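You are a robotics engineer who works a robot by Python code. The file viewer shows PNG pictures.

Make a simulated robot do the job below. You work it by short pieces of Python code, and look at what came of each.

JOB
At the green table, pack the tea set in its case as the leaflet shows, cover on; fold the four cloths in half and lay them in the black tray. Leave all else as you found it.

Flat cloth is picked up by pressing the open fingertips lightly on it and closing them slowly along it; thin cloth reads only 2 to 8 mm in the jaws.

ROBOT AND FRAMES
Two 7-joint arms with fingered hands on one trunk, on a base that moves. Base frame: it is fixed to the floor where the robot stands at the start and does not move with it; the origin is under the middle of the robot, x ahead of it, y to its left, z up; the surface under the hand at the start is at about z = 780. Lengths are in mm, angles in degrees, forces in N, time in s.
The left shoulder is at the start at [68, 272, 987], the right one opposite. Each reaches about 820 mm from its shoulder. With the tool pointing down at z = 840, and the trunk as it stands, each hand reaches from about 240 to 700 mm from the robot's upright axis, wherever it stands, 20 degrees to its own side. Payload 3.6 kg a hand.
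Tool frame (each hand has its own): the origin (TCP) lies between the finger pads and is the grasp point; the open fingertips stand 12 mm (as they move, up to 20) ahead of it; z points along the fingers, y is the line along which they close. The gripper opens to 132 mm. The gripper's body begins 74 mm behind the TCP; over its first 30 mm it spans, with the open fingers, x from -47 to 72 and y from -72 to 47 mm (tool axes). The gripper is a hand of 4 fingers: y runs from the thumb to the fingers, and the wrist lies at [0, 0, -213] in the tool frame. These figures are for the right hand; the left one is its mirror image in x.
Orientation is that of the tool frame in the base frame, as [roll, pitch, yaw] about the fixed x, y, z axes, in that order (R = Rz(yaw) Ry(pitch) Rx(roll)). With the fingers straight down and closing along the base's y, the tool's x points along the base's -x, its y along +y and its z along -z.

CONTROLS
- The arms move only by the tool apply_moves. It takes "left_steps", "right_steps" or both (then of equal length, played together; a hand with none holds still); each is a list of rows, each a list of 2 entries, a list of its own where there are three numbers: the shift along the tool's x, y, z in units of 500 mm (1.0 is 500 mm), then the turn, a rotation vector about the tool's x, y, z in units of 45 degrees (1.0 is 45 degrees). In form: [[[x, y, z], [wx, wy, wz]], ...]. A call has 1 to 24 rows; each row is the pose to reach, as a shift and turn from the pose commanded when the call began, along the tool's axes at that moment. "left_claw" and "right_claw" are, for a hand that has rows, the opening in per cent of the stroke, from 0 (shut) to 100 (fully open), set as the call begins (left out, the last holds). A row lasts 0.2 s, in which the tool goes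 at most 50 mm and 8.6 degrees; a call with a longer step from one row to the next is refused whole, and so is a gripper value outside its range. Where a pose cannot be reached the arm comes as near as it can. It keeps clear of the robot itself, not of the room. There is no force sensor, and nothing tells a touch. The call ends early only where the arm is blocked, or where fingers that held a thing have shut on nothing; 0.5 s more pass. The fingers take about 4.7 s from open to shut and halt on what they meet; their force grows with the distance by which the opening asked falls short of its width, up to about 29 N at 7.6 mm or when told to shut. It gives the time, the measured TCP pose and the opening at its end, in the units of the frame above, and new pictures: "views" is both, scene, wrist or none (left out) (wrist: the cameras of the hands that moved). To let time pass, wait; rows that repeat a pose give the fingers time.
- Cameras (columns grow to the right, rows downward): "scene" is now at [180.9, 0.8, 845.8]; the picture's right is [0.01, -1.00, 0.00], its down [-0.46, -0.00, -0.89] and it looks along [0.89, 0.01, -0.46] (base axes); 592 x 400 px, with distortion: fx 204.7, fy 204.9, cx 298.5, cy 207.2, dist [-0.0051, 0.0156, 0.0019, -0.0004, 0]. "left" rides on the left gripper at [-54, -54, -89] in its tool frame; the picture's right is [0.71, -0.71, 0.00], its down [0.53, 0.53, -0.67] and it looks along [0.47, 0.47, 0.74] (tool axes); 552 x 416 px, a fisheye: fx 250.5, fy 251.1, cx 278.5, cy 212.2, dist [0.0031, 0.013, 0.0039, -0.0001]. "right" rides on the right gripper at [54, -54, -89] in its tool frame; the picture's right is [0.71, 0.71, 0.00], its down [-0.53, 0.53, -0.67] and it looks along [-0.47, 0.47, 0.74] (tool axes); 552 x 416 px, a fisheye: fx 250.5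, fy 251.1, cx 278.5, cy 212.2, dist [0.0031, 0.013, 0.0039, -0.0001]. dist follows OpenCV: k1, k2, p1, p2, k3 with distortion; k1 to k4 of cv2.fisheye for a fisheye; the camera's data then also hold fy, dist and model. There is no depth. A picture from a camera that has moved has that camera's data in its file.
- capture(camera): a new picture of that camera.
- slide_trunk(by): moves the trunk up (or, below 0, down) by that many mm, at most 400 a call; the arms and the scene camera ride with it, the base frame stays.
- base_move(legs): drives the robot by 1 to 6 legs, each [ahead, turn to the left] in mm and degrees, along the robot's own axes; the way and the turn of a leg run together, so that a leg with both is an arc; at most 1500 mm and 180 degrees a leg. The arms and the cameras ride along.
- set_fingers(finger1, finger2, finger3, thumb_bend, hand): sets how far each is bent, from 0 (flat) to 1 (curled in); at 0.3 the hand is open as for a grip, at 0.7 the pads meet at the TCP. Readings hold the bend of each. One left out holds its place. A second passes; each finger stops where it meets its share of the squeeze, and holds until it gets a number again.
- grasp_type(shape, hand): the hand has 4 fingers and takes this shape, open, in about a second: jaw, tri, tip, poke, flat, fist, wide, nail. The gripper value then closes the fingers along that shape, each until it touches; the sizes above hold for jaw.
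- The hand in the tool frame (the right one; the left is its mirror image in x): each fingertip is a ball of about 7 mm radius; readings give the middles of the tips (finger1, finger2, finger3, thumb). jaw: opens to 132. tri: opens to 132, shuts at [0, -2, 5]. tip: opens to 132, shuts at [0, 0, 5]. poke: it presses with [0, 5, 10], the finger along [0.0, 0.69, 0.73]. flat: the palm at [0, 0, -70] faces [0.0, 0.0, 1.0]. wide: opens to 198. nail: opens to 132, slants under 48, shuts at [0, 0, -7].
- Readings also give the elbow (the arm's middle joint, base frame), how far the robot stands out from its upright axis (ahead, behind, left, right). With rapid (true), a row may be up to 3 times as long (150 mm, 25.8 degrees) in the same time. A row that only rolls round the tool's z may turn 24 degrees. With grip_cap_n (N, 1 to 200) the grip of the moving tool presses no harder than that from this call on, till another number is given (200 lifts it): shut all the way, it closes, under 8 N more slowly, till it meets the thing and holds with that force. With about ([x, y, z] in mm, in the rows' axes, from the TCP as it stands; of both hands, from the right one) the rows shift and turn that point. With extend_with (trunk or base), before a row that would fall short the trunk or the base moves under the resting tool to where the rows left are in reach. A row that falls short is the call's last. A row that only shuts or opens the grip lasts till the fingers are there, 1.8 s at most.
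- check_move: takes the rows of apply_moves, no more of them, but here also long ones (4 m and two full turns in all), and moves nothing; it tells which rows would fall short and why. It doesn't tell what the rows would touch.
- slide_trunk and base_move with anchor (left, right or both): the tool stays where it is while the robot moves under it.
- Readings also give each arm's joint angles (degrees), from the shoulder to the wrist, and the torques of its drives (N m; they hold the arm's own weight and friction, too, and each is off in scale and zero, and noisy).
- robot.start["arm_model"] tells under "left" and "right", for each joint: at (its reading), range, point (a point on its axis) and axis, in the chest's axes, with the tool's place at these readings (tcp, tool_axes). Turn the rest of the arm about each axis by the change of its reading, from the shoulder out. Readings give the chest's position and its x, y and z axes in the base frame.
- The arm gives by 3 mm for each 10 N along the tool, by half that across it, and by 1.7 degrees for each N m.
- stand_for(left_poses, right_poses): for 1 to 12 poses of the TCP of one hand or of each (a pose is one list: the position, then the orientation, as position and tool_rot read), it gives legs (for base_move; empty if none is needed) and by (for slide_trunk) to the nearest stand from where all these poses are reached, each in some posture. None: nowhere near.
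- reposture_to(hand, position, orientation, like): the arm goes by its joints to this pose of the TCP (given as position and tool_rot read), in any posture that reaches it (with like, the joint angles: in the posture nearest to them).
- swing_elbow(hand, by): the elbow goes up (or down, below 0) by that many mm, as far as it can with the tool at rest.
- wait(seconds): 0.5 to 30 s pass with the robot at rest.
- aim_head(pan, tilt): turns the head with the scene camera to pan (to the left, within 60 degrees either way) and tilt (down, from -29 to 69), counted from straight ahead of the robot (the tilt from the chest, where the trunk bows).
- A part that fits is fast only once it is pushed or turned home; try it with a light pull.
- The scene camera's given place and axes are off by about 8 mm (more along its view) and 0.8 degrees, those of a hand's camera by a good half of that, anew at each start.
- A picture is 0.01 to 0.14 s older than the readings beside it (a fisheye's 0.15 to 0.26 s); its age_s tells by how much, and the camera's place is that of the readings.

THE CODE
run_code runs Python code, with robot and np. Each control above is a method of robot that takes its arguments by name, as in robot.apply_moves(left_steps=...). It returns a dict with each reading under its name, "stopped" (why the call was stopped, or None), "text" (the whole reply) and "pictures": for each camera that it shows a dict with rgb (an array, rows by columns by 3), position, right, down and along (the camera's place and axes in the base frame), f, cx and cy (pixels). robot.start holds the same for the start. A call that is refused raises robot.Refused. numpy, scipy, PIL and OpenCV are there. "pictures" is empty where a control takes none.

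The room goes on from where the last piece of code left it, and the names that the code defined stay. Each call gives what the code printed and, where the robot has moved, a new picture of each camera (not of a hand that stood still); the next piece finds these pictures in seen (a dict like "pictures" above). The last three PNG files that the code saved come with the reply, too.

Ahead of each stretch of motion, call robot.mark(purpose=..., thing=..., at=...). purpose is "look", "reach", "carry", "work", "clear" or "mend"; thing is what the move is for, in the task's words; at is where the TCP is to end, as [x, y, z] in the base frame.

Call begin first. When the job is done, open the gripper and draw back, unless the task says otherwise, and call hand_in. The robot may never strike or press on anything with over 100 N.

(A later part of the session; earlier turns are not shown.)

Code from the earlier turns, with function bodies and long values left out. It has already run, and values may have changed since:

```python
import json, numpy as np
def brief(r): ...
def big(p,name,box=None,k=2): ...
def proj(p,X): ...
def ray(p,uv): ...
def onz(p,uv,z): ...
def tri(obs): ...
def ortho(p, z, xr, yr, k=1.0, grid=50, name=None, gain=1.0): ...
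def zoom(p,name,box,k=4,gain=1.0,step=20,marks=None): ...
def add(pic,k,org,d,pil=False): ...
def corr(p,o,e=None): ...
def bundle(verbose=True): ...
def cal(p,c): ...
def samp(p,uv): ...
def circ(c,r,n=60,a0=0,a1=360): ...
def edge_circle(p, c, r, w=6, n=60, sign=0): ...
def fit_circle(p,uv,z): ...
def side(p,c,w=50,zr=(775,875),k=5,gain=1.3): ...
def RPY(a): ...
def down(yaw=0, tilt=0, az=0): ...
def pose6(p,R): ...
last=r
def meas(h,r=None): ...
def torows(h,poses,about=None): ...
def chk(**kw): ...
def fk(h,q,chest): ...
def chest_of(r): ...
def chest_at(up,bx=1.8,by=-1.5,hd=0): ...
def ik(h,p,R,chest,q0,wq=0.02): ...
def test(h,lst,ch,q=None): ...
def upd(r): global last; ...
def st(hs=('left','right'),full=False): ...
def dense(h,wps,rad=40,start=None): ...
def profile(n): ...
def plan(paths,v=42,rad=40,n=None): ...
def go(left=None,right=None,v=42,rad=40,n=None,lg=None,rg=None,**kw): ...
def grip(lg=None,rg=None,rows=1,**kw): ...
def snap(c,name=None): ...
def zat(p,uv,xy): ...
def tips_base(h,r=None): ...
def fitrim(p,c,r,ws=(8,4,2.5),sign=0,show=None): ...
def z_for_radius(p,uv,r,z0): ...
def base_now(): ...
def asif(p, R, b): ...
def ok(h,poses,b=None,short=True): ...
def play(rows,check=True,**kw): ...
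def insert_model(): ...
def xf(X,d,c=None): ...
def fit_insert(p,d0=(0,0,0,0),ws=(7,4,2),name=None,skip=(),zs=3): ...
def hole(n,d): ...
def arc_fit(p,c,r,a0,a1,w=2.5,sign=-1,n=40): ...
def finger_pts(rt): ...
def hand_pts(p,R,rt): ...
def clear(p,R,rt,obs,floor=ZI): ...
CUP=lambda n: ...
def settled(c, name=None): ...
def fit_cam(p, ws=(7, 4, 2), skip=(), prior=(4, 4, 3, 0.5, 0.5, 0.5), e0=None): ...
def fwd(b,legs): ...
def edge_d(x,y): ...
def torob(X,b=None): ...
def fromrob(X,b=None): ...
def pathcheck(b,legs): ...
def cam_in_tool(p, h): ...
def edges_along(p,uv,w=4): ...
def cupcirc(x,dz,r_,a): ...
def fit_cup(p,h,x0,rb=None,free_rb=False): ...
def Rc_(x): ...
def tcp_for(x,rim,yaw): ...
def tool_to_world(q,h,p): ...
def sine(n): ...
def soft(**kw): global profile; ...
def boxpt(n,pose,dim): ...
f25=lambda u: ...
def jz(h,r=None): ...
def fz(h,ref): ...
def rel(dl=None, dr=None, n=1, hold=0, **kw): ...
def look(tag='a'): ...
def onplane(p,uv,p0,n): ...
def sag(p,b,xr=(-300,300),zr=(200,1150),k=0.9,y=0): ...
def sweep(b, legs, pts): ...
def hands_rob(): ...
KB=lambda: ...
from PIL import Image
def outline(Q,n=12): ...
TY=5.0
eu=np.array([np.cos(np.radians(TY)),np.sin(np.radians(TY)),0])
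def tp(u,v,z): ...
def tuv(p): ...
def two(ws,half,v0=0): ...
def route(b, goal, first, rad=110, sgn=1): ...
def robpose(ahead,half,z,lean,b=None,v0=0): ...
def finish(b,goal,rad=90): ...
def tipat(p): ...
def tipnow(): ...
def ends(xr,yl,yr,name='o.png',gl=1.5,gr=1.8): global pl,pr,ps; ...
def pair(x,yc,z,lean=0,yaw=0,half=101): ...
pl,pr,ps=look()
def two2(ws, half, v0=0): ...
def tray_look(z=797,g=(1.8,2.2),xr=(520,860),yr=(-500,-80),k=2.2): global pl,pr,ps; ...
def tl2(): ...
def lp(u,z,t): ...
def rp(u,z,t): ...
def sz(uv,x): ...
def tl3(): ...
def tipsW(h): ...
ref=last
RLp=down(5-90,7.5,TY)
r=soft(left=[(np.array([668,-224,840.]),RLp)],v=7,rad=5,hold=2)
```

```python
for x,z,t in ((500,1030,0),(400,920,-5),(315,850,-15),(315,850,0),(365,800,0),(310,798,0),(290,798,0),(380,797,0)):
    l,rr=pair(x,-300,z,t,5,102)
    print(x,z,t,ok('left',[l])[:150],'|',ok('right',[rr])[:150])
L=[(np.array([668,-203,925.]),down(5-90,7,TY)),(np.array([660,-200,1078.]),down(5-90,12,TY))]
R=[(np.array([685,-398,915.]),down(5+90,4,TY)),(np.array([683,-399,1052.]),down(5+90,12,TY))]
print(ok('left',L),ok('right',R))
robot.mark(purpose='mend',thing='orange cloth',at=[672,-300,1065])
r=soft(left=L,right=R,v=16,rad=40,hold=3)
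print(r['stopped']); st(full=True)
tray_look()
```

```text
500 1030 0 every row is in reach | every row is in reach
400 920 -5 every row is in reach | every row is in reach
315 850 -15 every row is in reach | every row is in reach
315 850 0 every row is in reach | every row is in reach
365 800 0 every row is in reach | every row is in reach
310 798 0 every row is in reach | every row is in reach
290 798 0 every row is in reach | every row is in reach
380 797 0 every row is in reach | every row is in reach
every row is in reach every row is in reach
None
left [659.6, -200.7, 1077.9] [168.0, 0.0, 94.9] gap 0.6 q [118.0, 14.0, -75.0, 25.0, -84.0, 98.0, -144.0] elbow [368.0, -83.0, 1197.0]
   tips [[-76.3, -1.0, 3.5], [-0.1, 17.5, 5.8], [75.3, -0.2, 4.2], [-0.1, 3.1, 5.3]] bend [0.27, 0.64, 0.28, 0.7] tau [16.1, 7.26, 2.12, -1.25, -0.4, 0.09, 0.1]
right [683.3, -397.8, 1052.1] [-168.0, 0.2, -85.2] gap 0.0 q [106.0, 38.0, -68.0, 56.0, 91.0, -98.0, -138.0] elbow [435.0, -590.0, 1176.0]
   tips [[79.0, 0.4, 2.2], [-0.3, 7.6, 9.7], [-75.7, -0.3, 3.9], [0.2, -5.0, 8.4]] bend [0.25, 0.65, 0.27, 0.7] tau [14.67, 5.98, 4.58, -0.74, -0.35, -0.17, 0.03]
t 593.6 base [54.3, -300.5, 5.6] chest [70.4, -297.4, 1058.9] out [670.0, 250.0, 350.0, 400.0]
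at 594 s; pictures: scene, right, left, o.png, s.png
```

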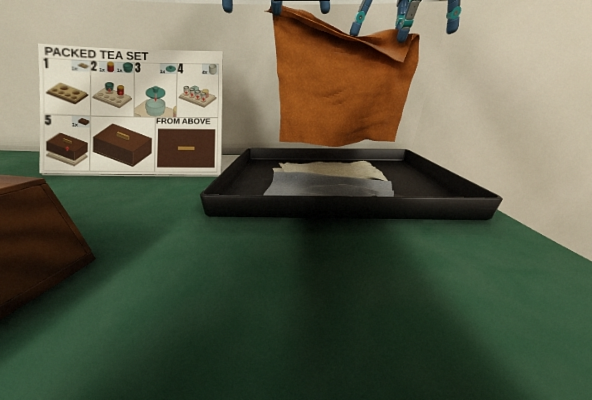

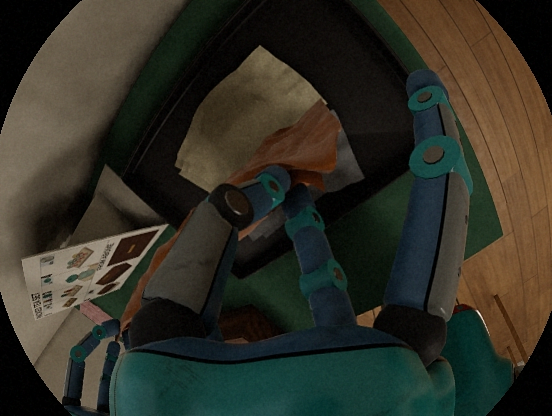

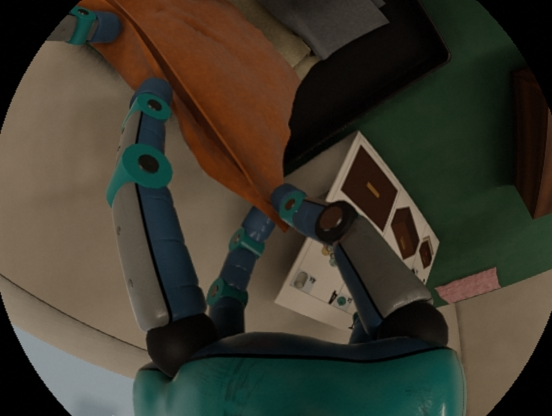

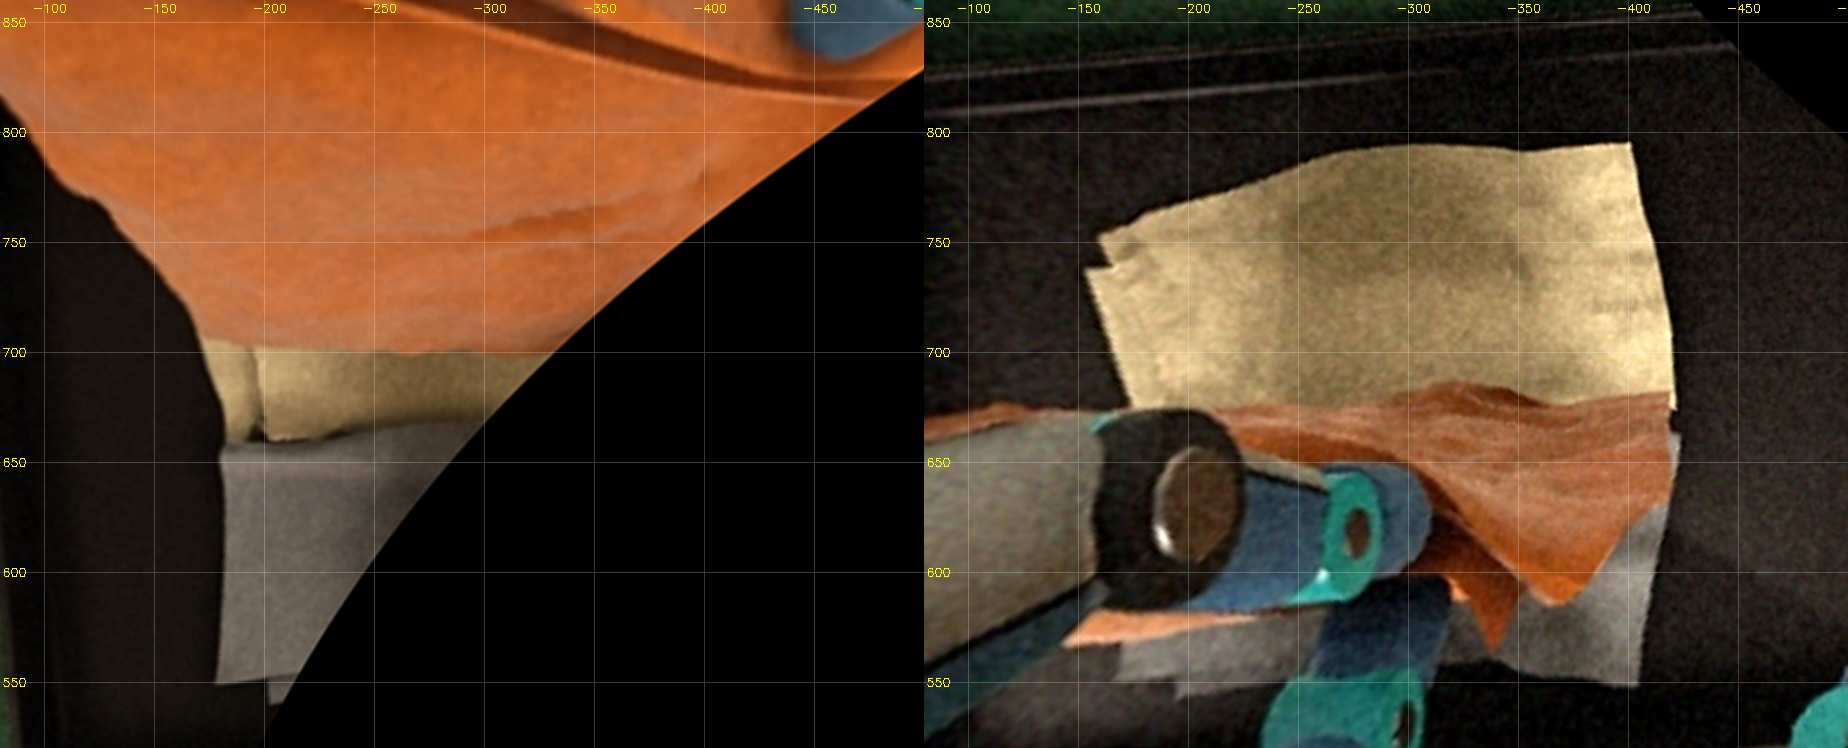

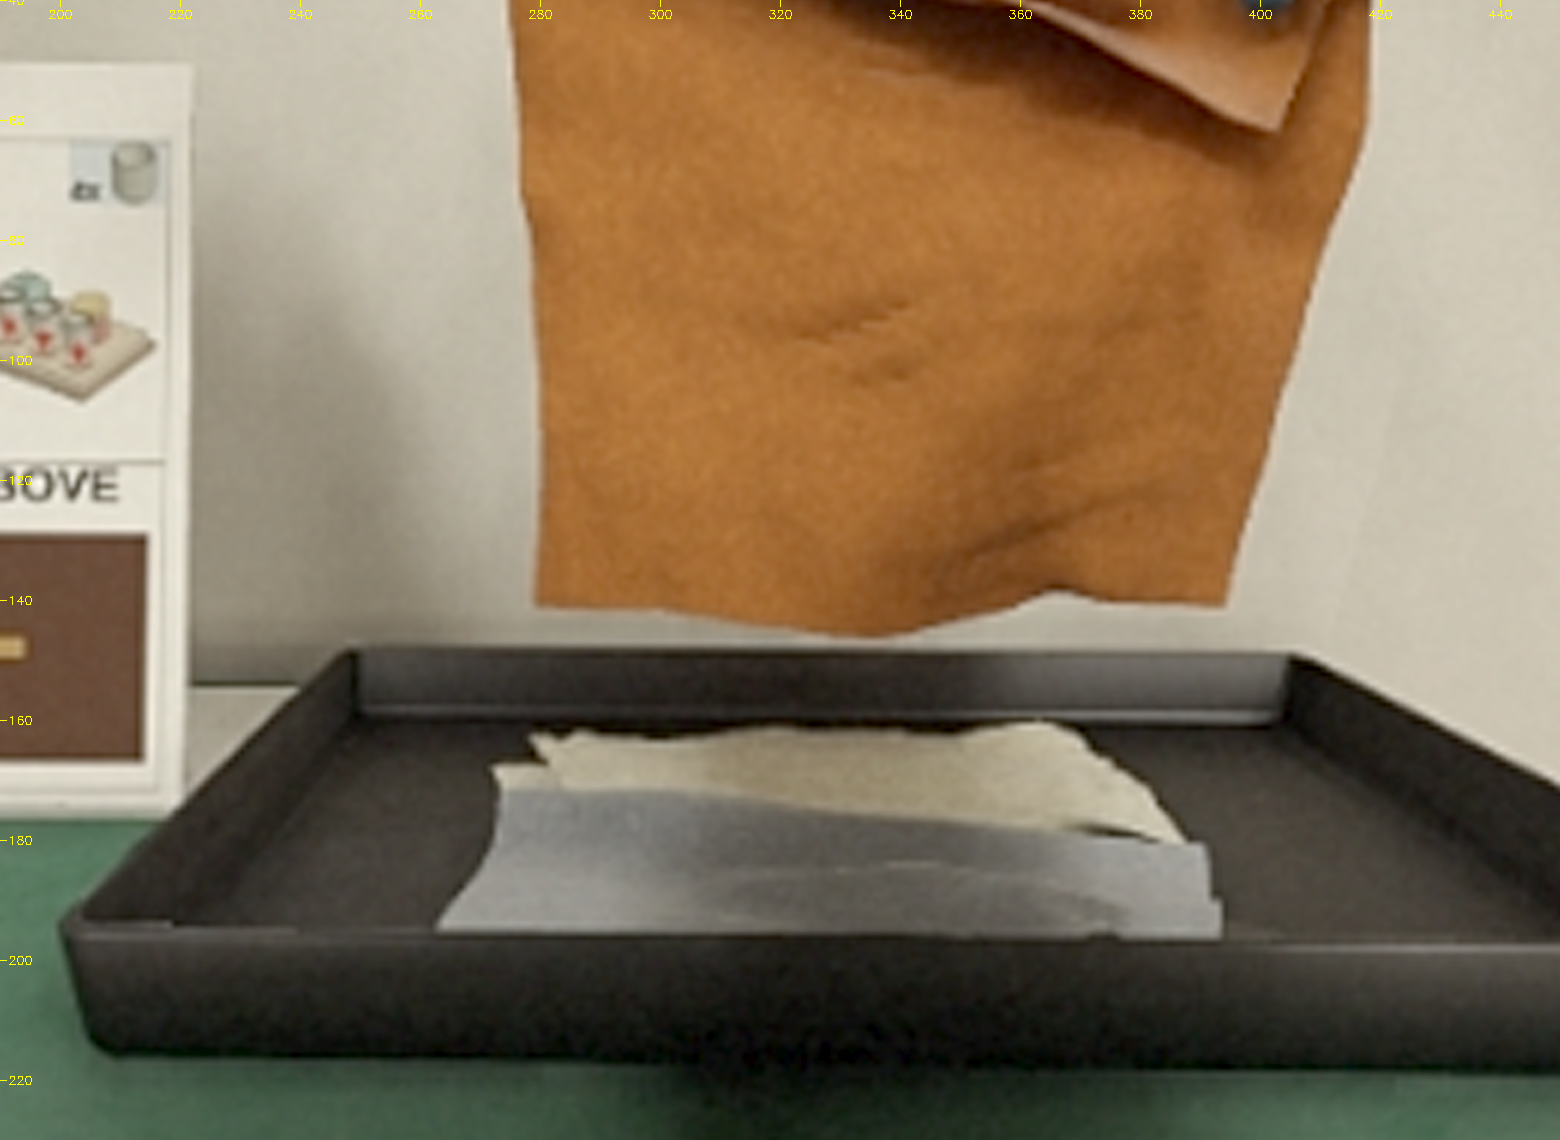

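```python
print([np.round(onplane(ps,np.array(uv,float),tp(0,0,0),eu)).tolist() for uv in ((279,141),(336,146),(394,141))])
half=99.5; V0=12
L=[lp(-150,1064,5),lp(-180,1012,0),lp(-384,832,-12)]; R=[rp(-145,1038,5),rp(-178,986,-3),rp(-350,850,-22)]
print(ok('left',L),ok('right',R))
robot.mark(purpose='mend',thing='orange cloth',at=tp(-367,V0,840).round().tolist())
r=soft(left=L,right=R,v=22,rad=25,hold=3)
print(r['stopped']); st()
def tab(xr=(220,540),yl=(-340,-130),yr=(-490,-280)):
    global pl,pr,ps
    pl,pr,ps=snap('left'),snap('right'),snap('scene')
    a=ortho(pl,788,xr,yl,k=3,gain=1.5); c=ortho(pr,788,xr,yr,k=3,gain=1.8)
    Image.fromarray(np.hstack([a,c])).save('o.png')
    ortho(ps,788,xr,(-490,-130),k=3,gain=1.2,name='s.png')
tab()
```

```text
[[666.0, -193.0, 871.0], [676.0, -312.0, 862.0], [686.0, -430.0, 873.0]]
every row is in reach every row is in reach
None
left [283.7, -234.0, 832.2] [-168.0, -0.2, 95.4] gap 0.7 q [93.0, 31.0, -82.0, 126.0, -82.0, 76.0, -68.0] elbow [389.0, 48.0, 1090.0]
right [334.8, -429.7, 849.7] [158.2, -0.4, -85.1] gap 0.0 q [80.0, 54.0, -72.0, 129.0, 108.0, -87.0, -89.0] elbow [417.0, -711.0, 1065.0]
t 601.7 base [54.3, -300.5, 5.6] chest [69.9, -297.4, 1058.6] out [430.0, 250.0, 380.0, 510.0]
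at 602 s; pictures: scene, right, left, o.png, s.png
```

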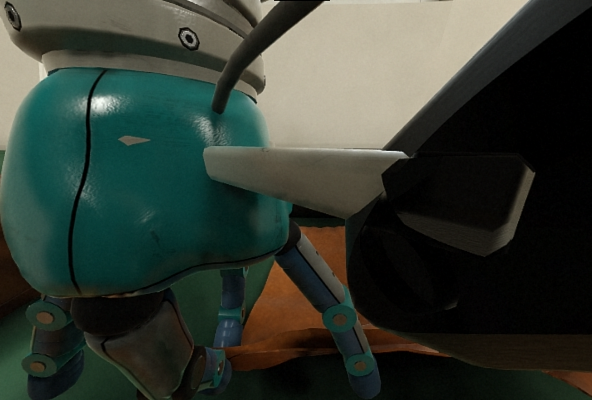

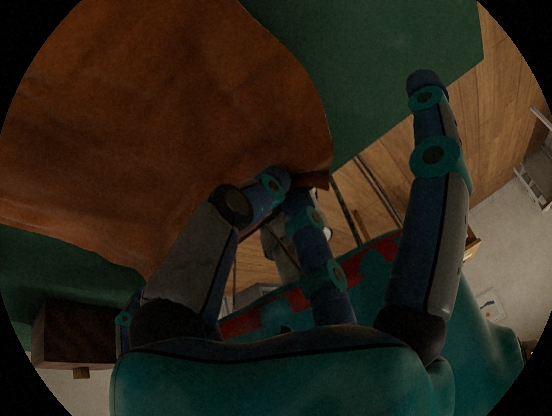

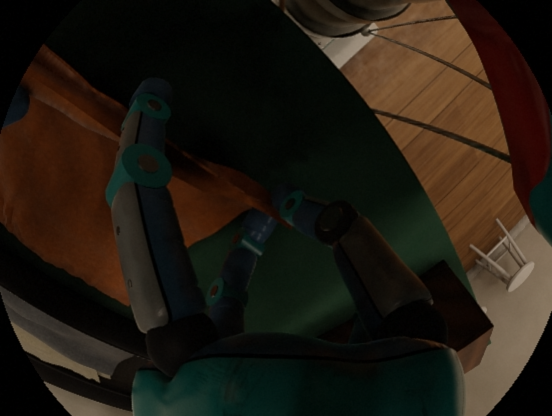

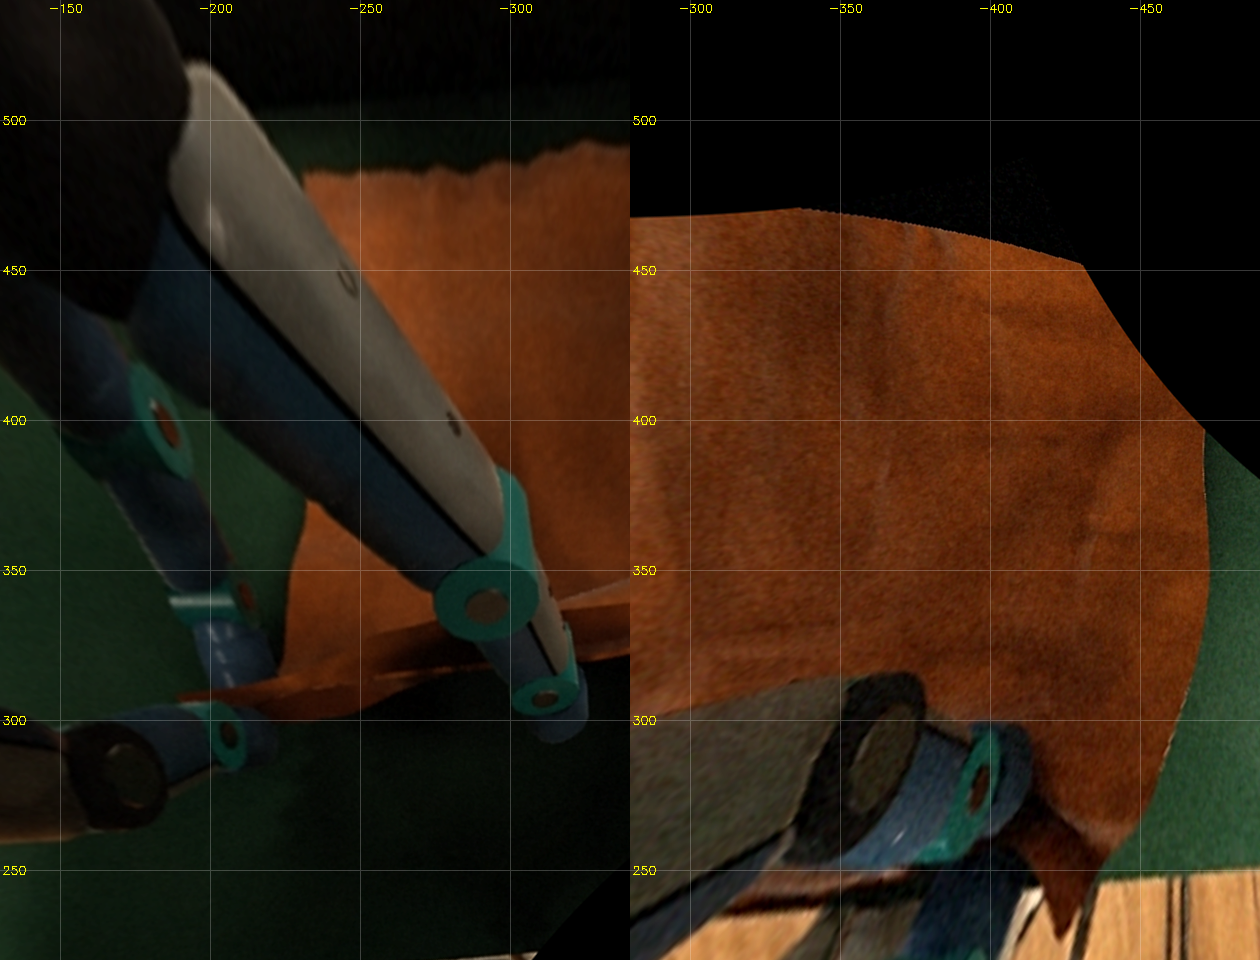

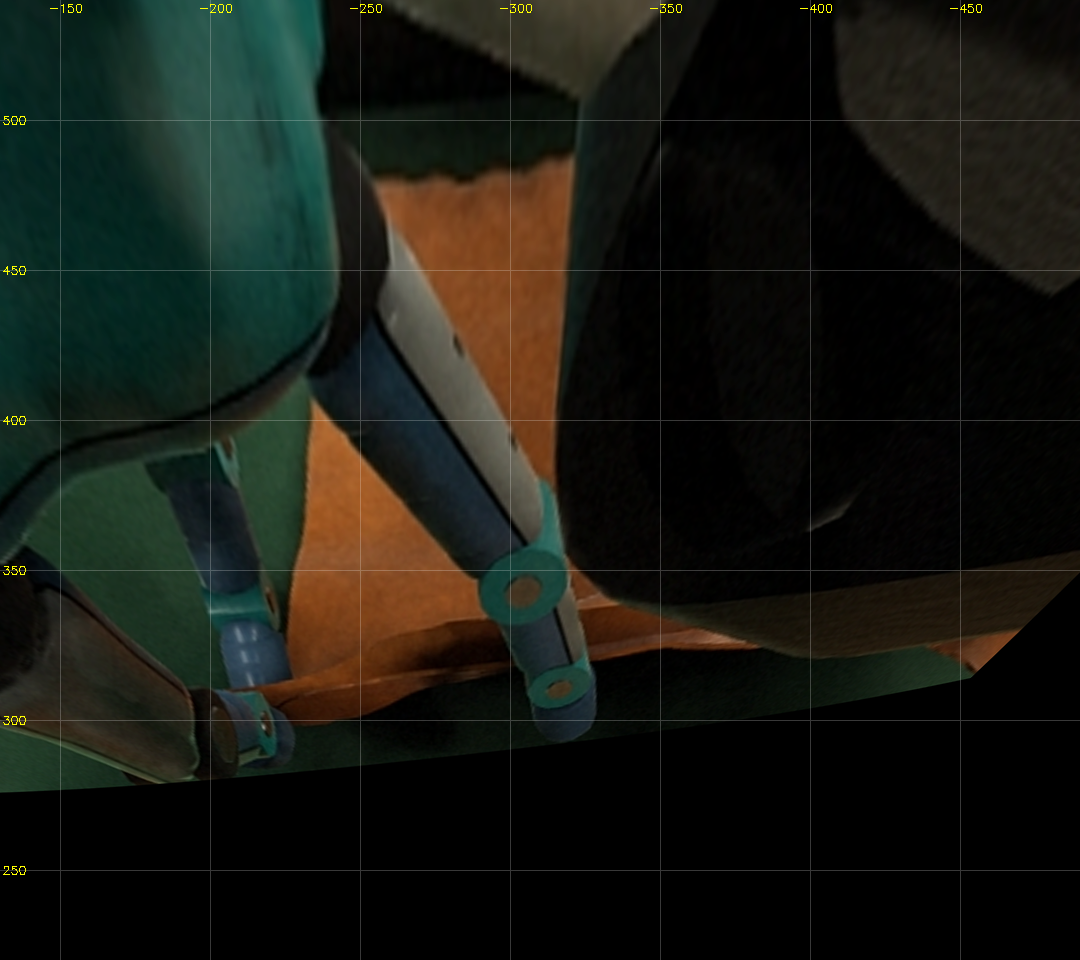

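```python
zoom(pl,'l.png',(0,20,340,300),5,2.4); zoom(pr,'r.png',(100,100,400,330),5,2.2); zoom(ps,'s.png',(150,280,592,400),4,2.0)
print(pl['position'],ps['position'])
```

```text
[ 259.31107066 -292.85813605  929.20345031] [ 232.05341352 -280.58815954  955.95494992]
at 602 s; pictures: l.png, r.png, s.png
```

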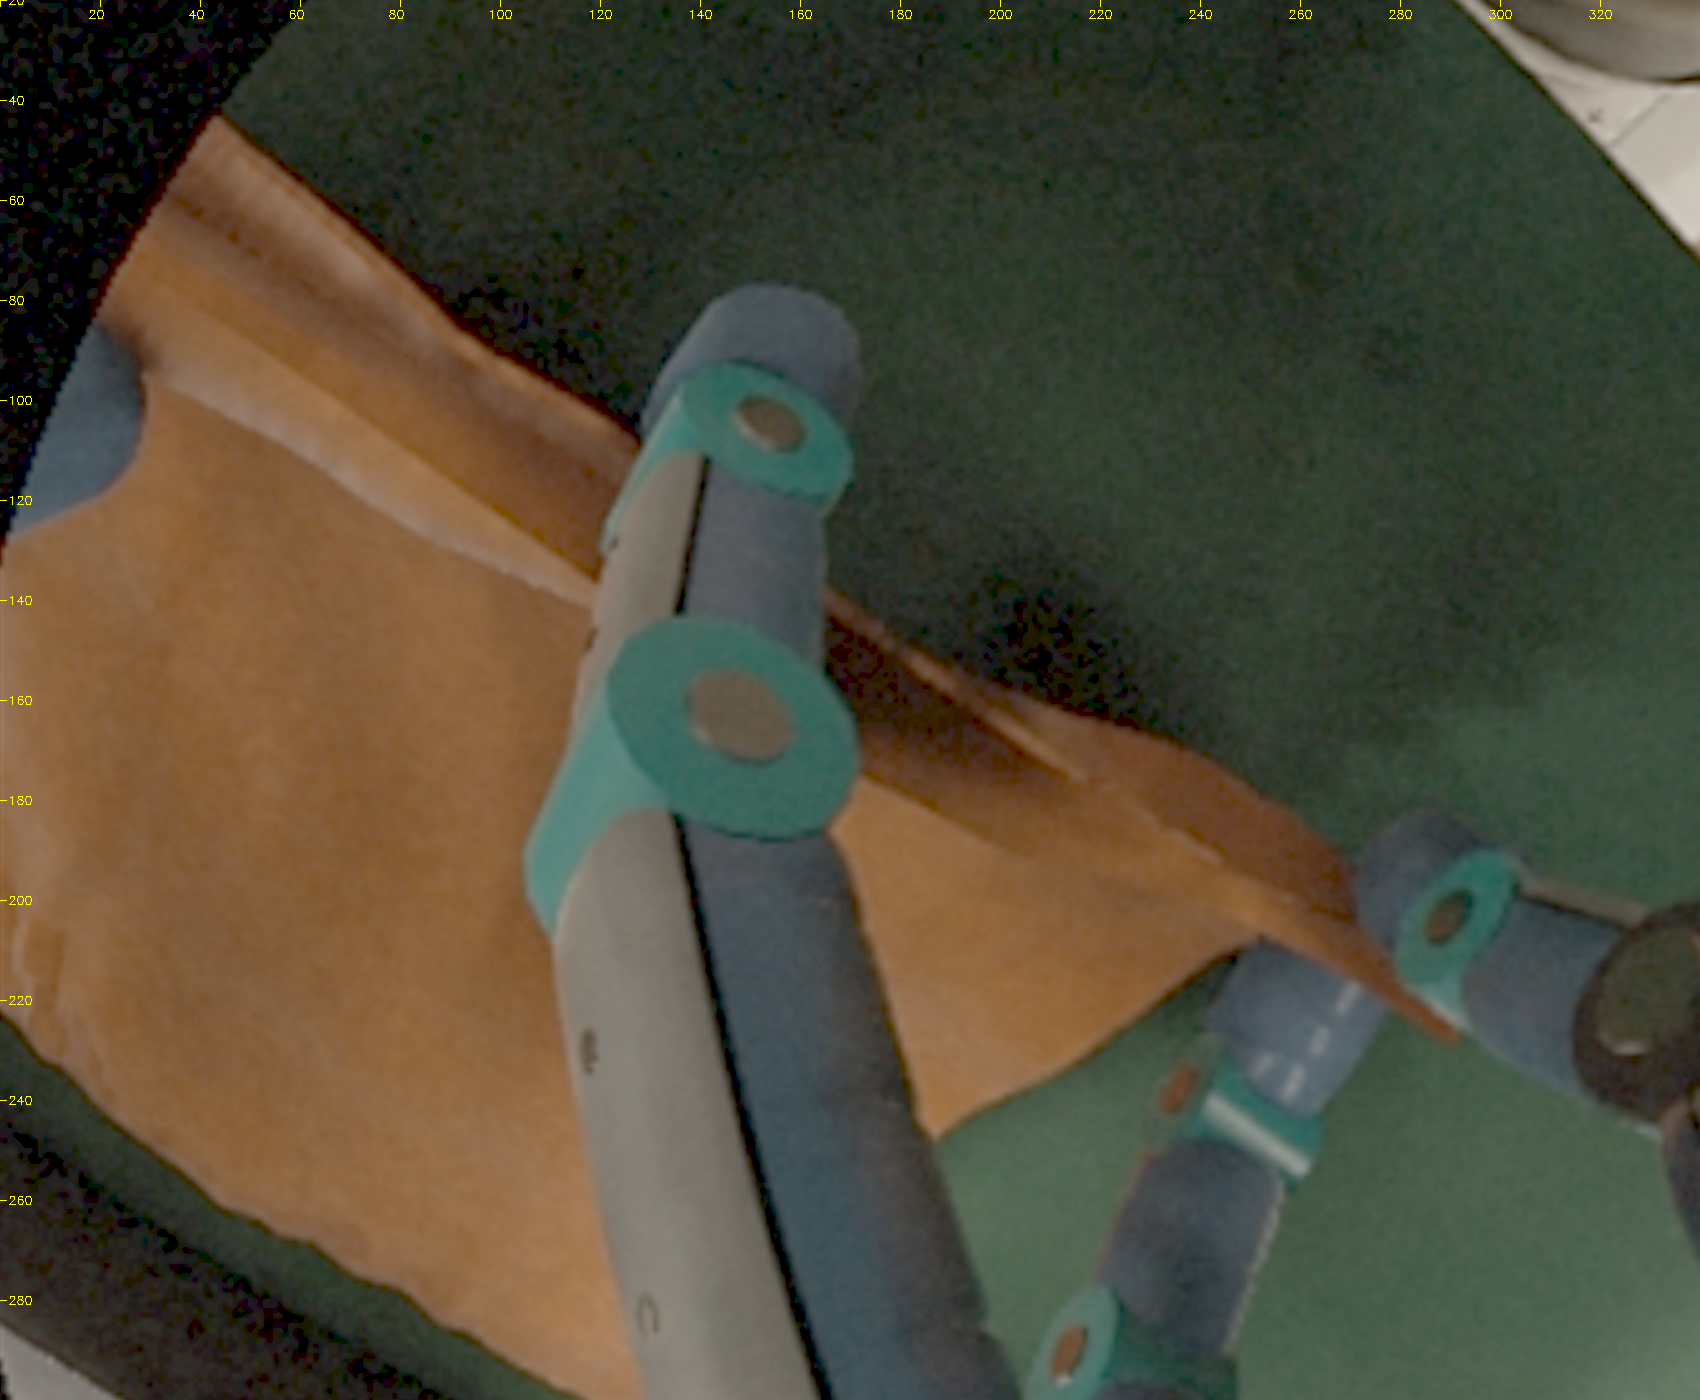

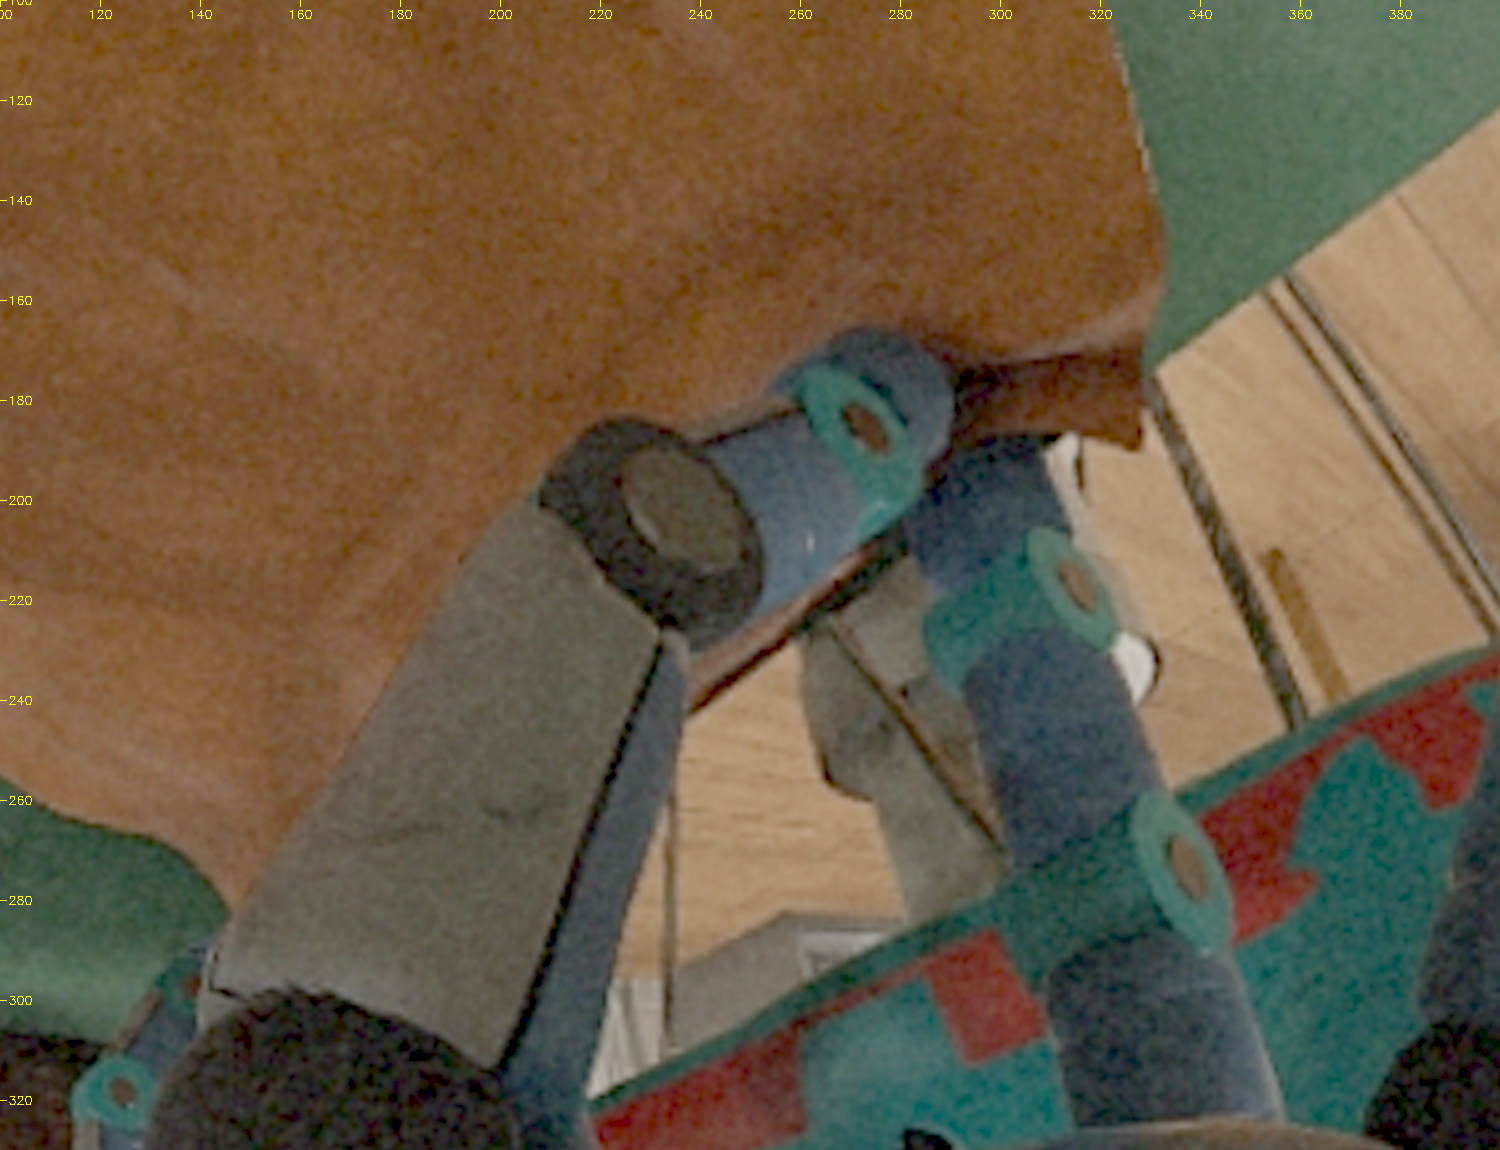

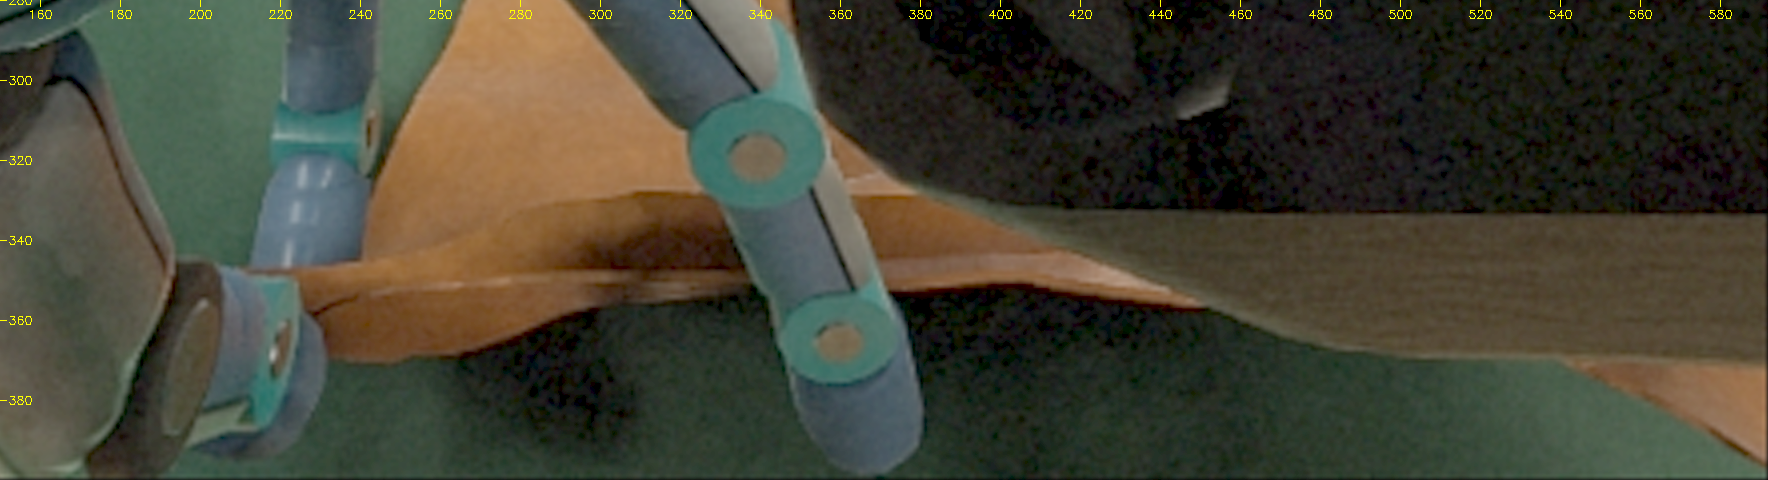

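```python
L=[lp(-376,815,-14),lp(-372,803,-14)]; R=[rp(-345,836,-24),rp(-322,807,-18)]
r=soft(left=L,right=R,v=8,rad=8,hold=3)
print(r['stopped']); st()
tab()
```

```text
None
left [295.6, -232.7, 803.2] [-166.4, -0.1, 94.9] gap 0.9 q [90.0, 30.0, -85.0, 122.0, -84.0, 75.0, -73.0] elbow [388.0, 52.0, 1068.0]
right [362.8, -426.0, 807.3] [162.0, 0.2, -85.1] gap 0.0 q [76.0, 52.0, -75.0, 124.0, 99.0, -85.0, -93.0] elbow [416.0, -709.0, 1043.0]
t 604.4 base [54.3, -300.5, 5.6] chest [70.0, -297.4, 1058.6] out [430.0, 250.0, 380.0, 510.0]
at 604 s; pictures: scene, right, left, o.png, s.png
```

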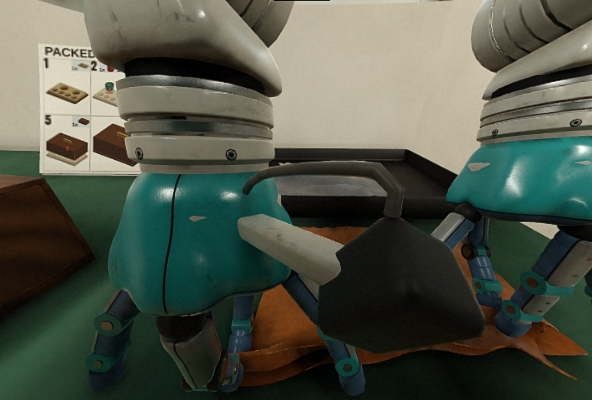

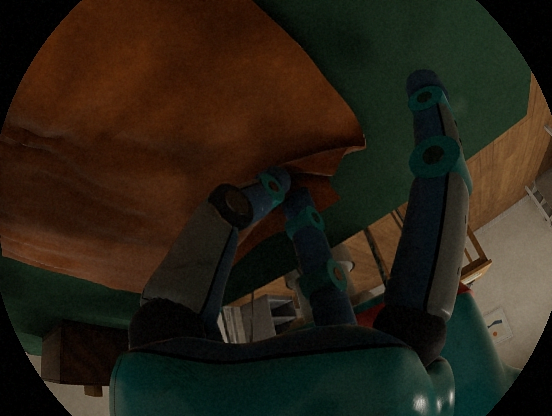

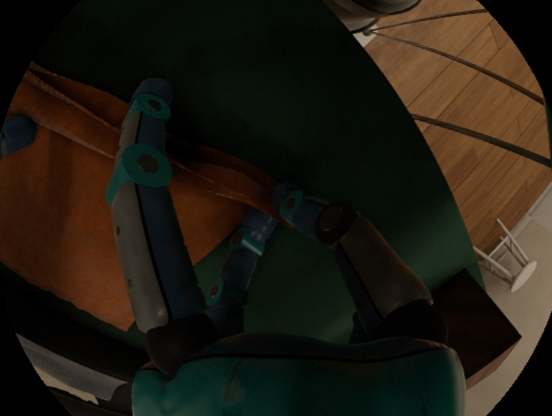

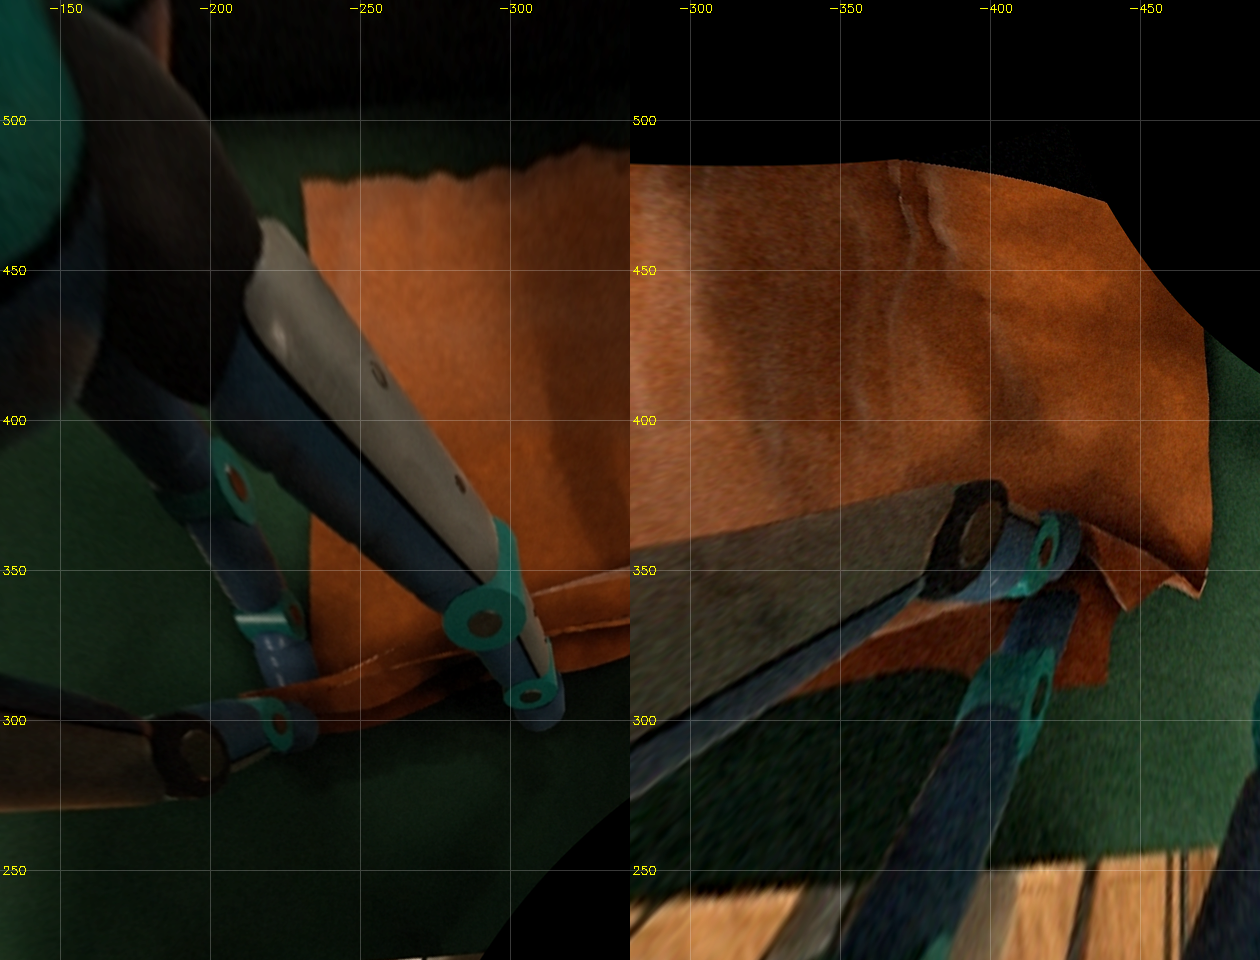

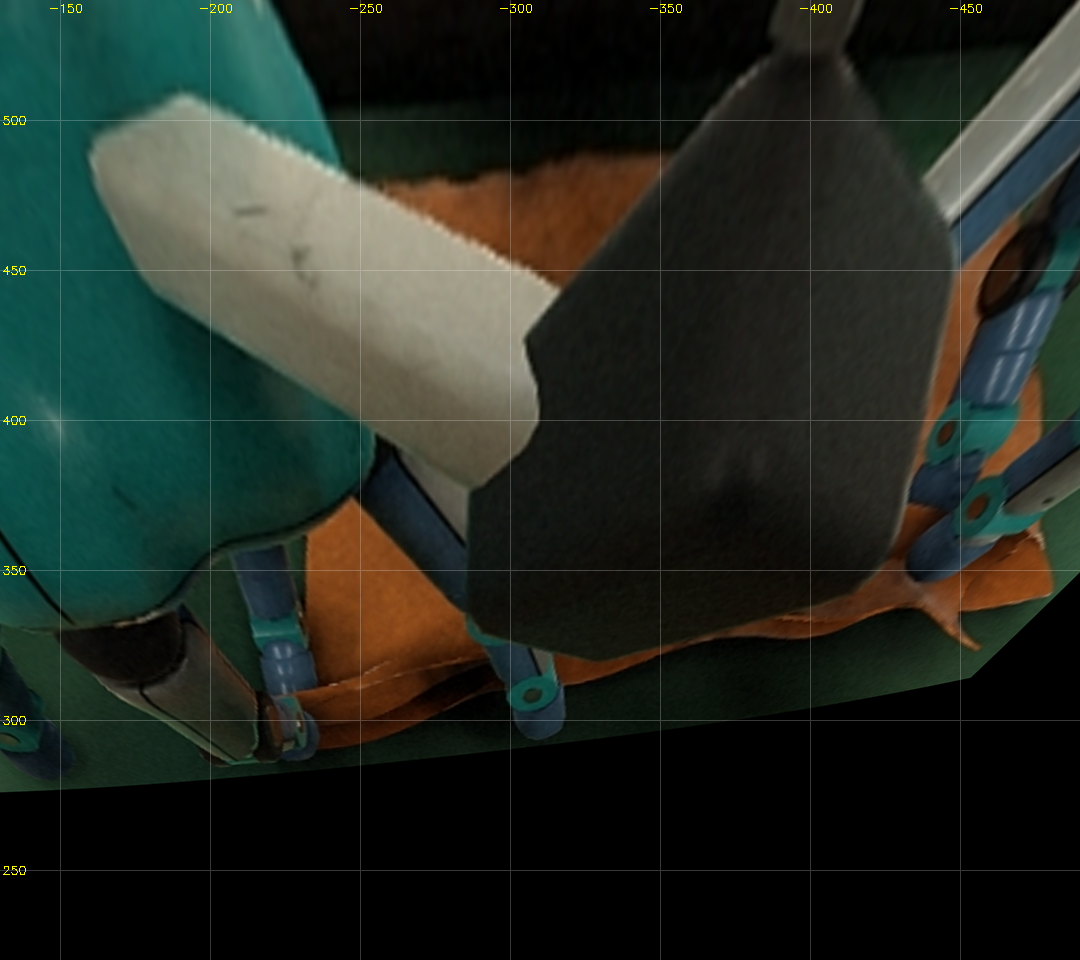

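```python
ref=last
r=soft(right=[rp(-335,804,-5),rp(-344,798.5,0)],v=6,rad=4,hold=1)
print(last['right_position'],last['right_fingertips'],fz('right',ref))
r=rel(dl=[0,0,0],dr=-eu*22+np.array([0,0,-3.5]),n=8,hold=2,left_claw=24/1.32,right_claw=46/1.32,grip_cap_n=30)
print(r['stopped']); st(full=True); print(fz('right',ref))
tab()
```

```text
[342.6, -428.0, 800.5] [[79.0, 0.4, 2.2], [0.3, 7.3, 9.8], [-75.4, 0.7, 3.6], [0.5, -5.0, 7.6]] 13.0
None
left [296.0, -231.9, 803.3] [-165.8, -0.1, 95.0] gap 24.6 q [89.0, 30.0, -85.0, 122.0, -84.0, 75.0, -74.0] elbow [388.0, 53.0, 1068.0]
   tips [[-95.9, -0.4, -9.2], [-0.2, 18.8, 5.3], [92.0, 0.5, -6.7], [-0.2, -18.8, 4.7]] bend [0.05, 0.63, 0.07, 0.63] tau [11.69, 2.45, 5.14, 0.55, 0.15, -0.15, 0.07]
right [319.4, -430.1, 794.9] [179.9, -0.2, -84.6] gap 45.4 q [48.0, 38.0, -53.0, 144.0, 69.0, -115.0, -79.0] elbow [368.0, -691.0, 897.0]
   tips [[95.4, -0.9, -8.7], [-0.1, 30.4, 4.8], [-95.9, -0.1, -9.5], [0.6, -30.0, 7.2]] bend [0.06, 0.56, 0.06, 0.56] tau [8.8, 3.41, 4.05, 1.76, -0.02, 0.19, 0.11]
t 612.0 base [54.4, -300.5, 5.6] chest [69.8, -297.5, 1059.7] out [430.0, 250.0, 390.0, 490.0]
5.5
at 612 s; pictures: scene, right, left, o.png, s.png
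```

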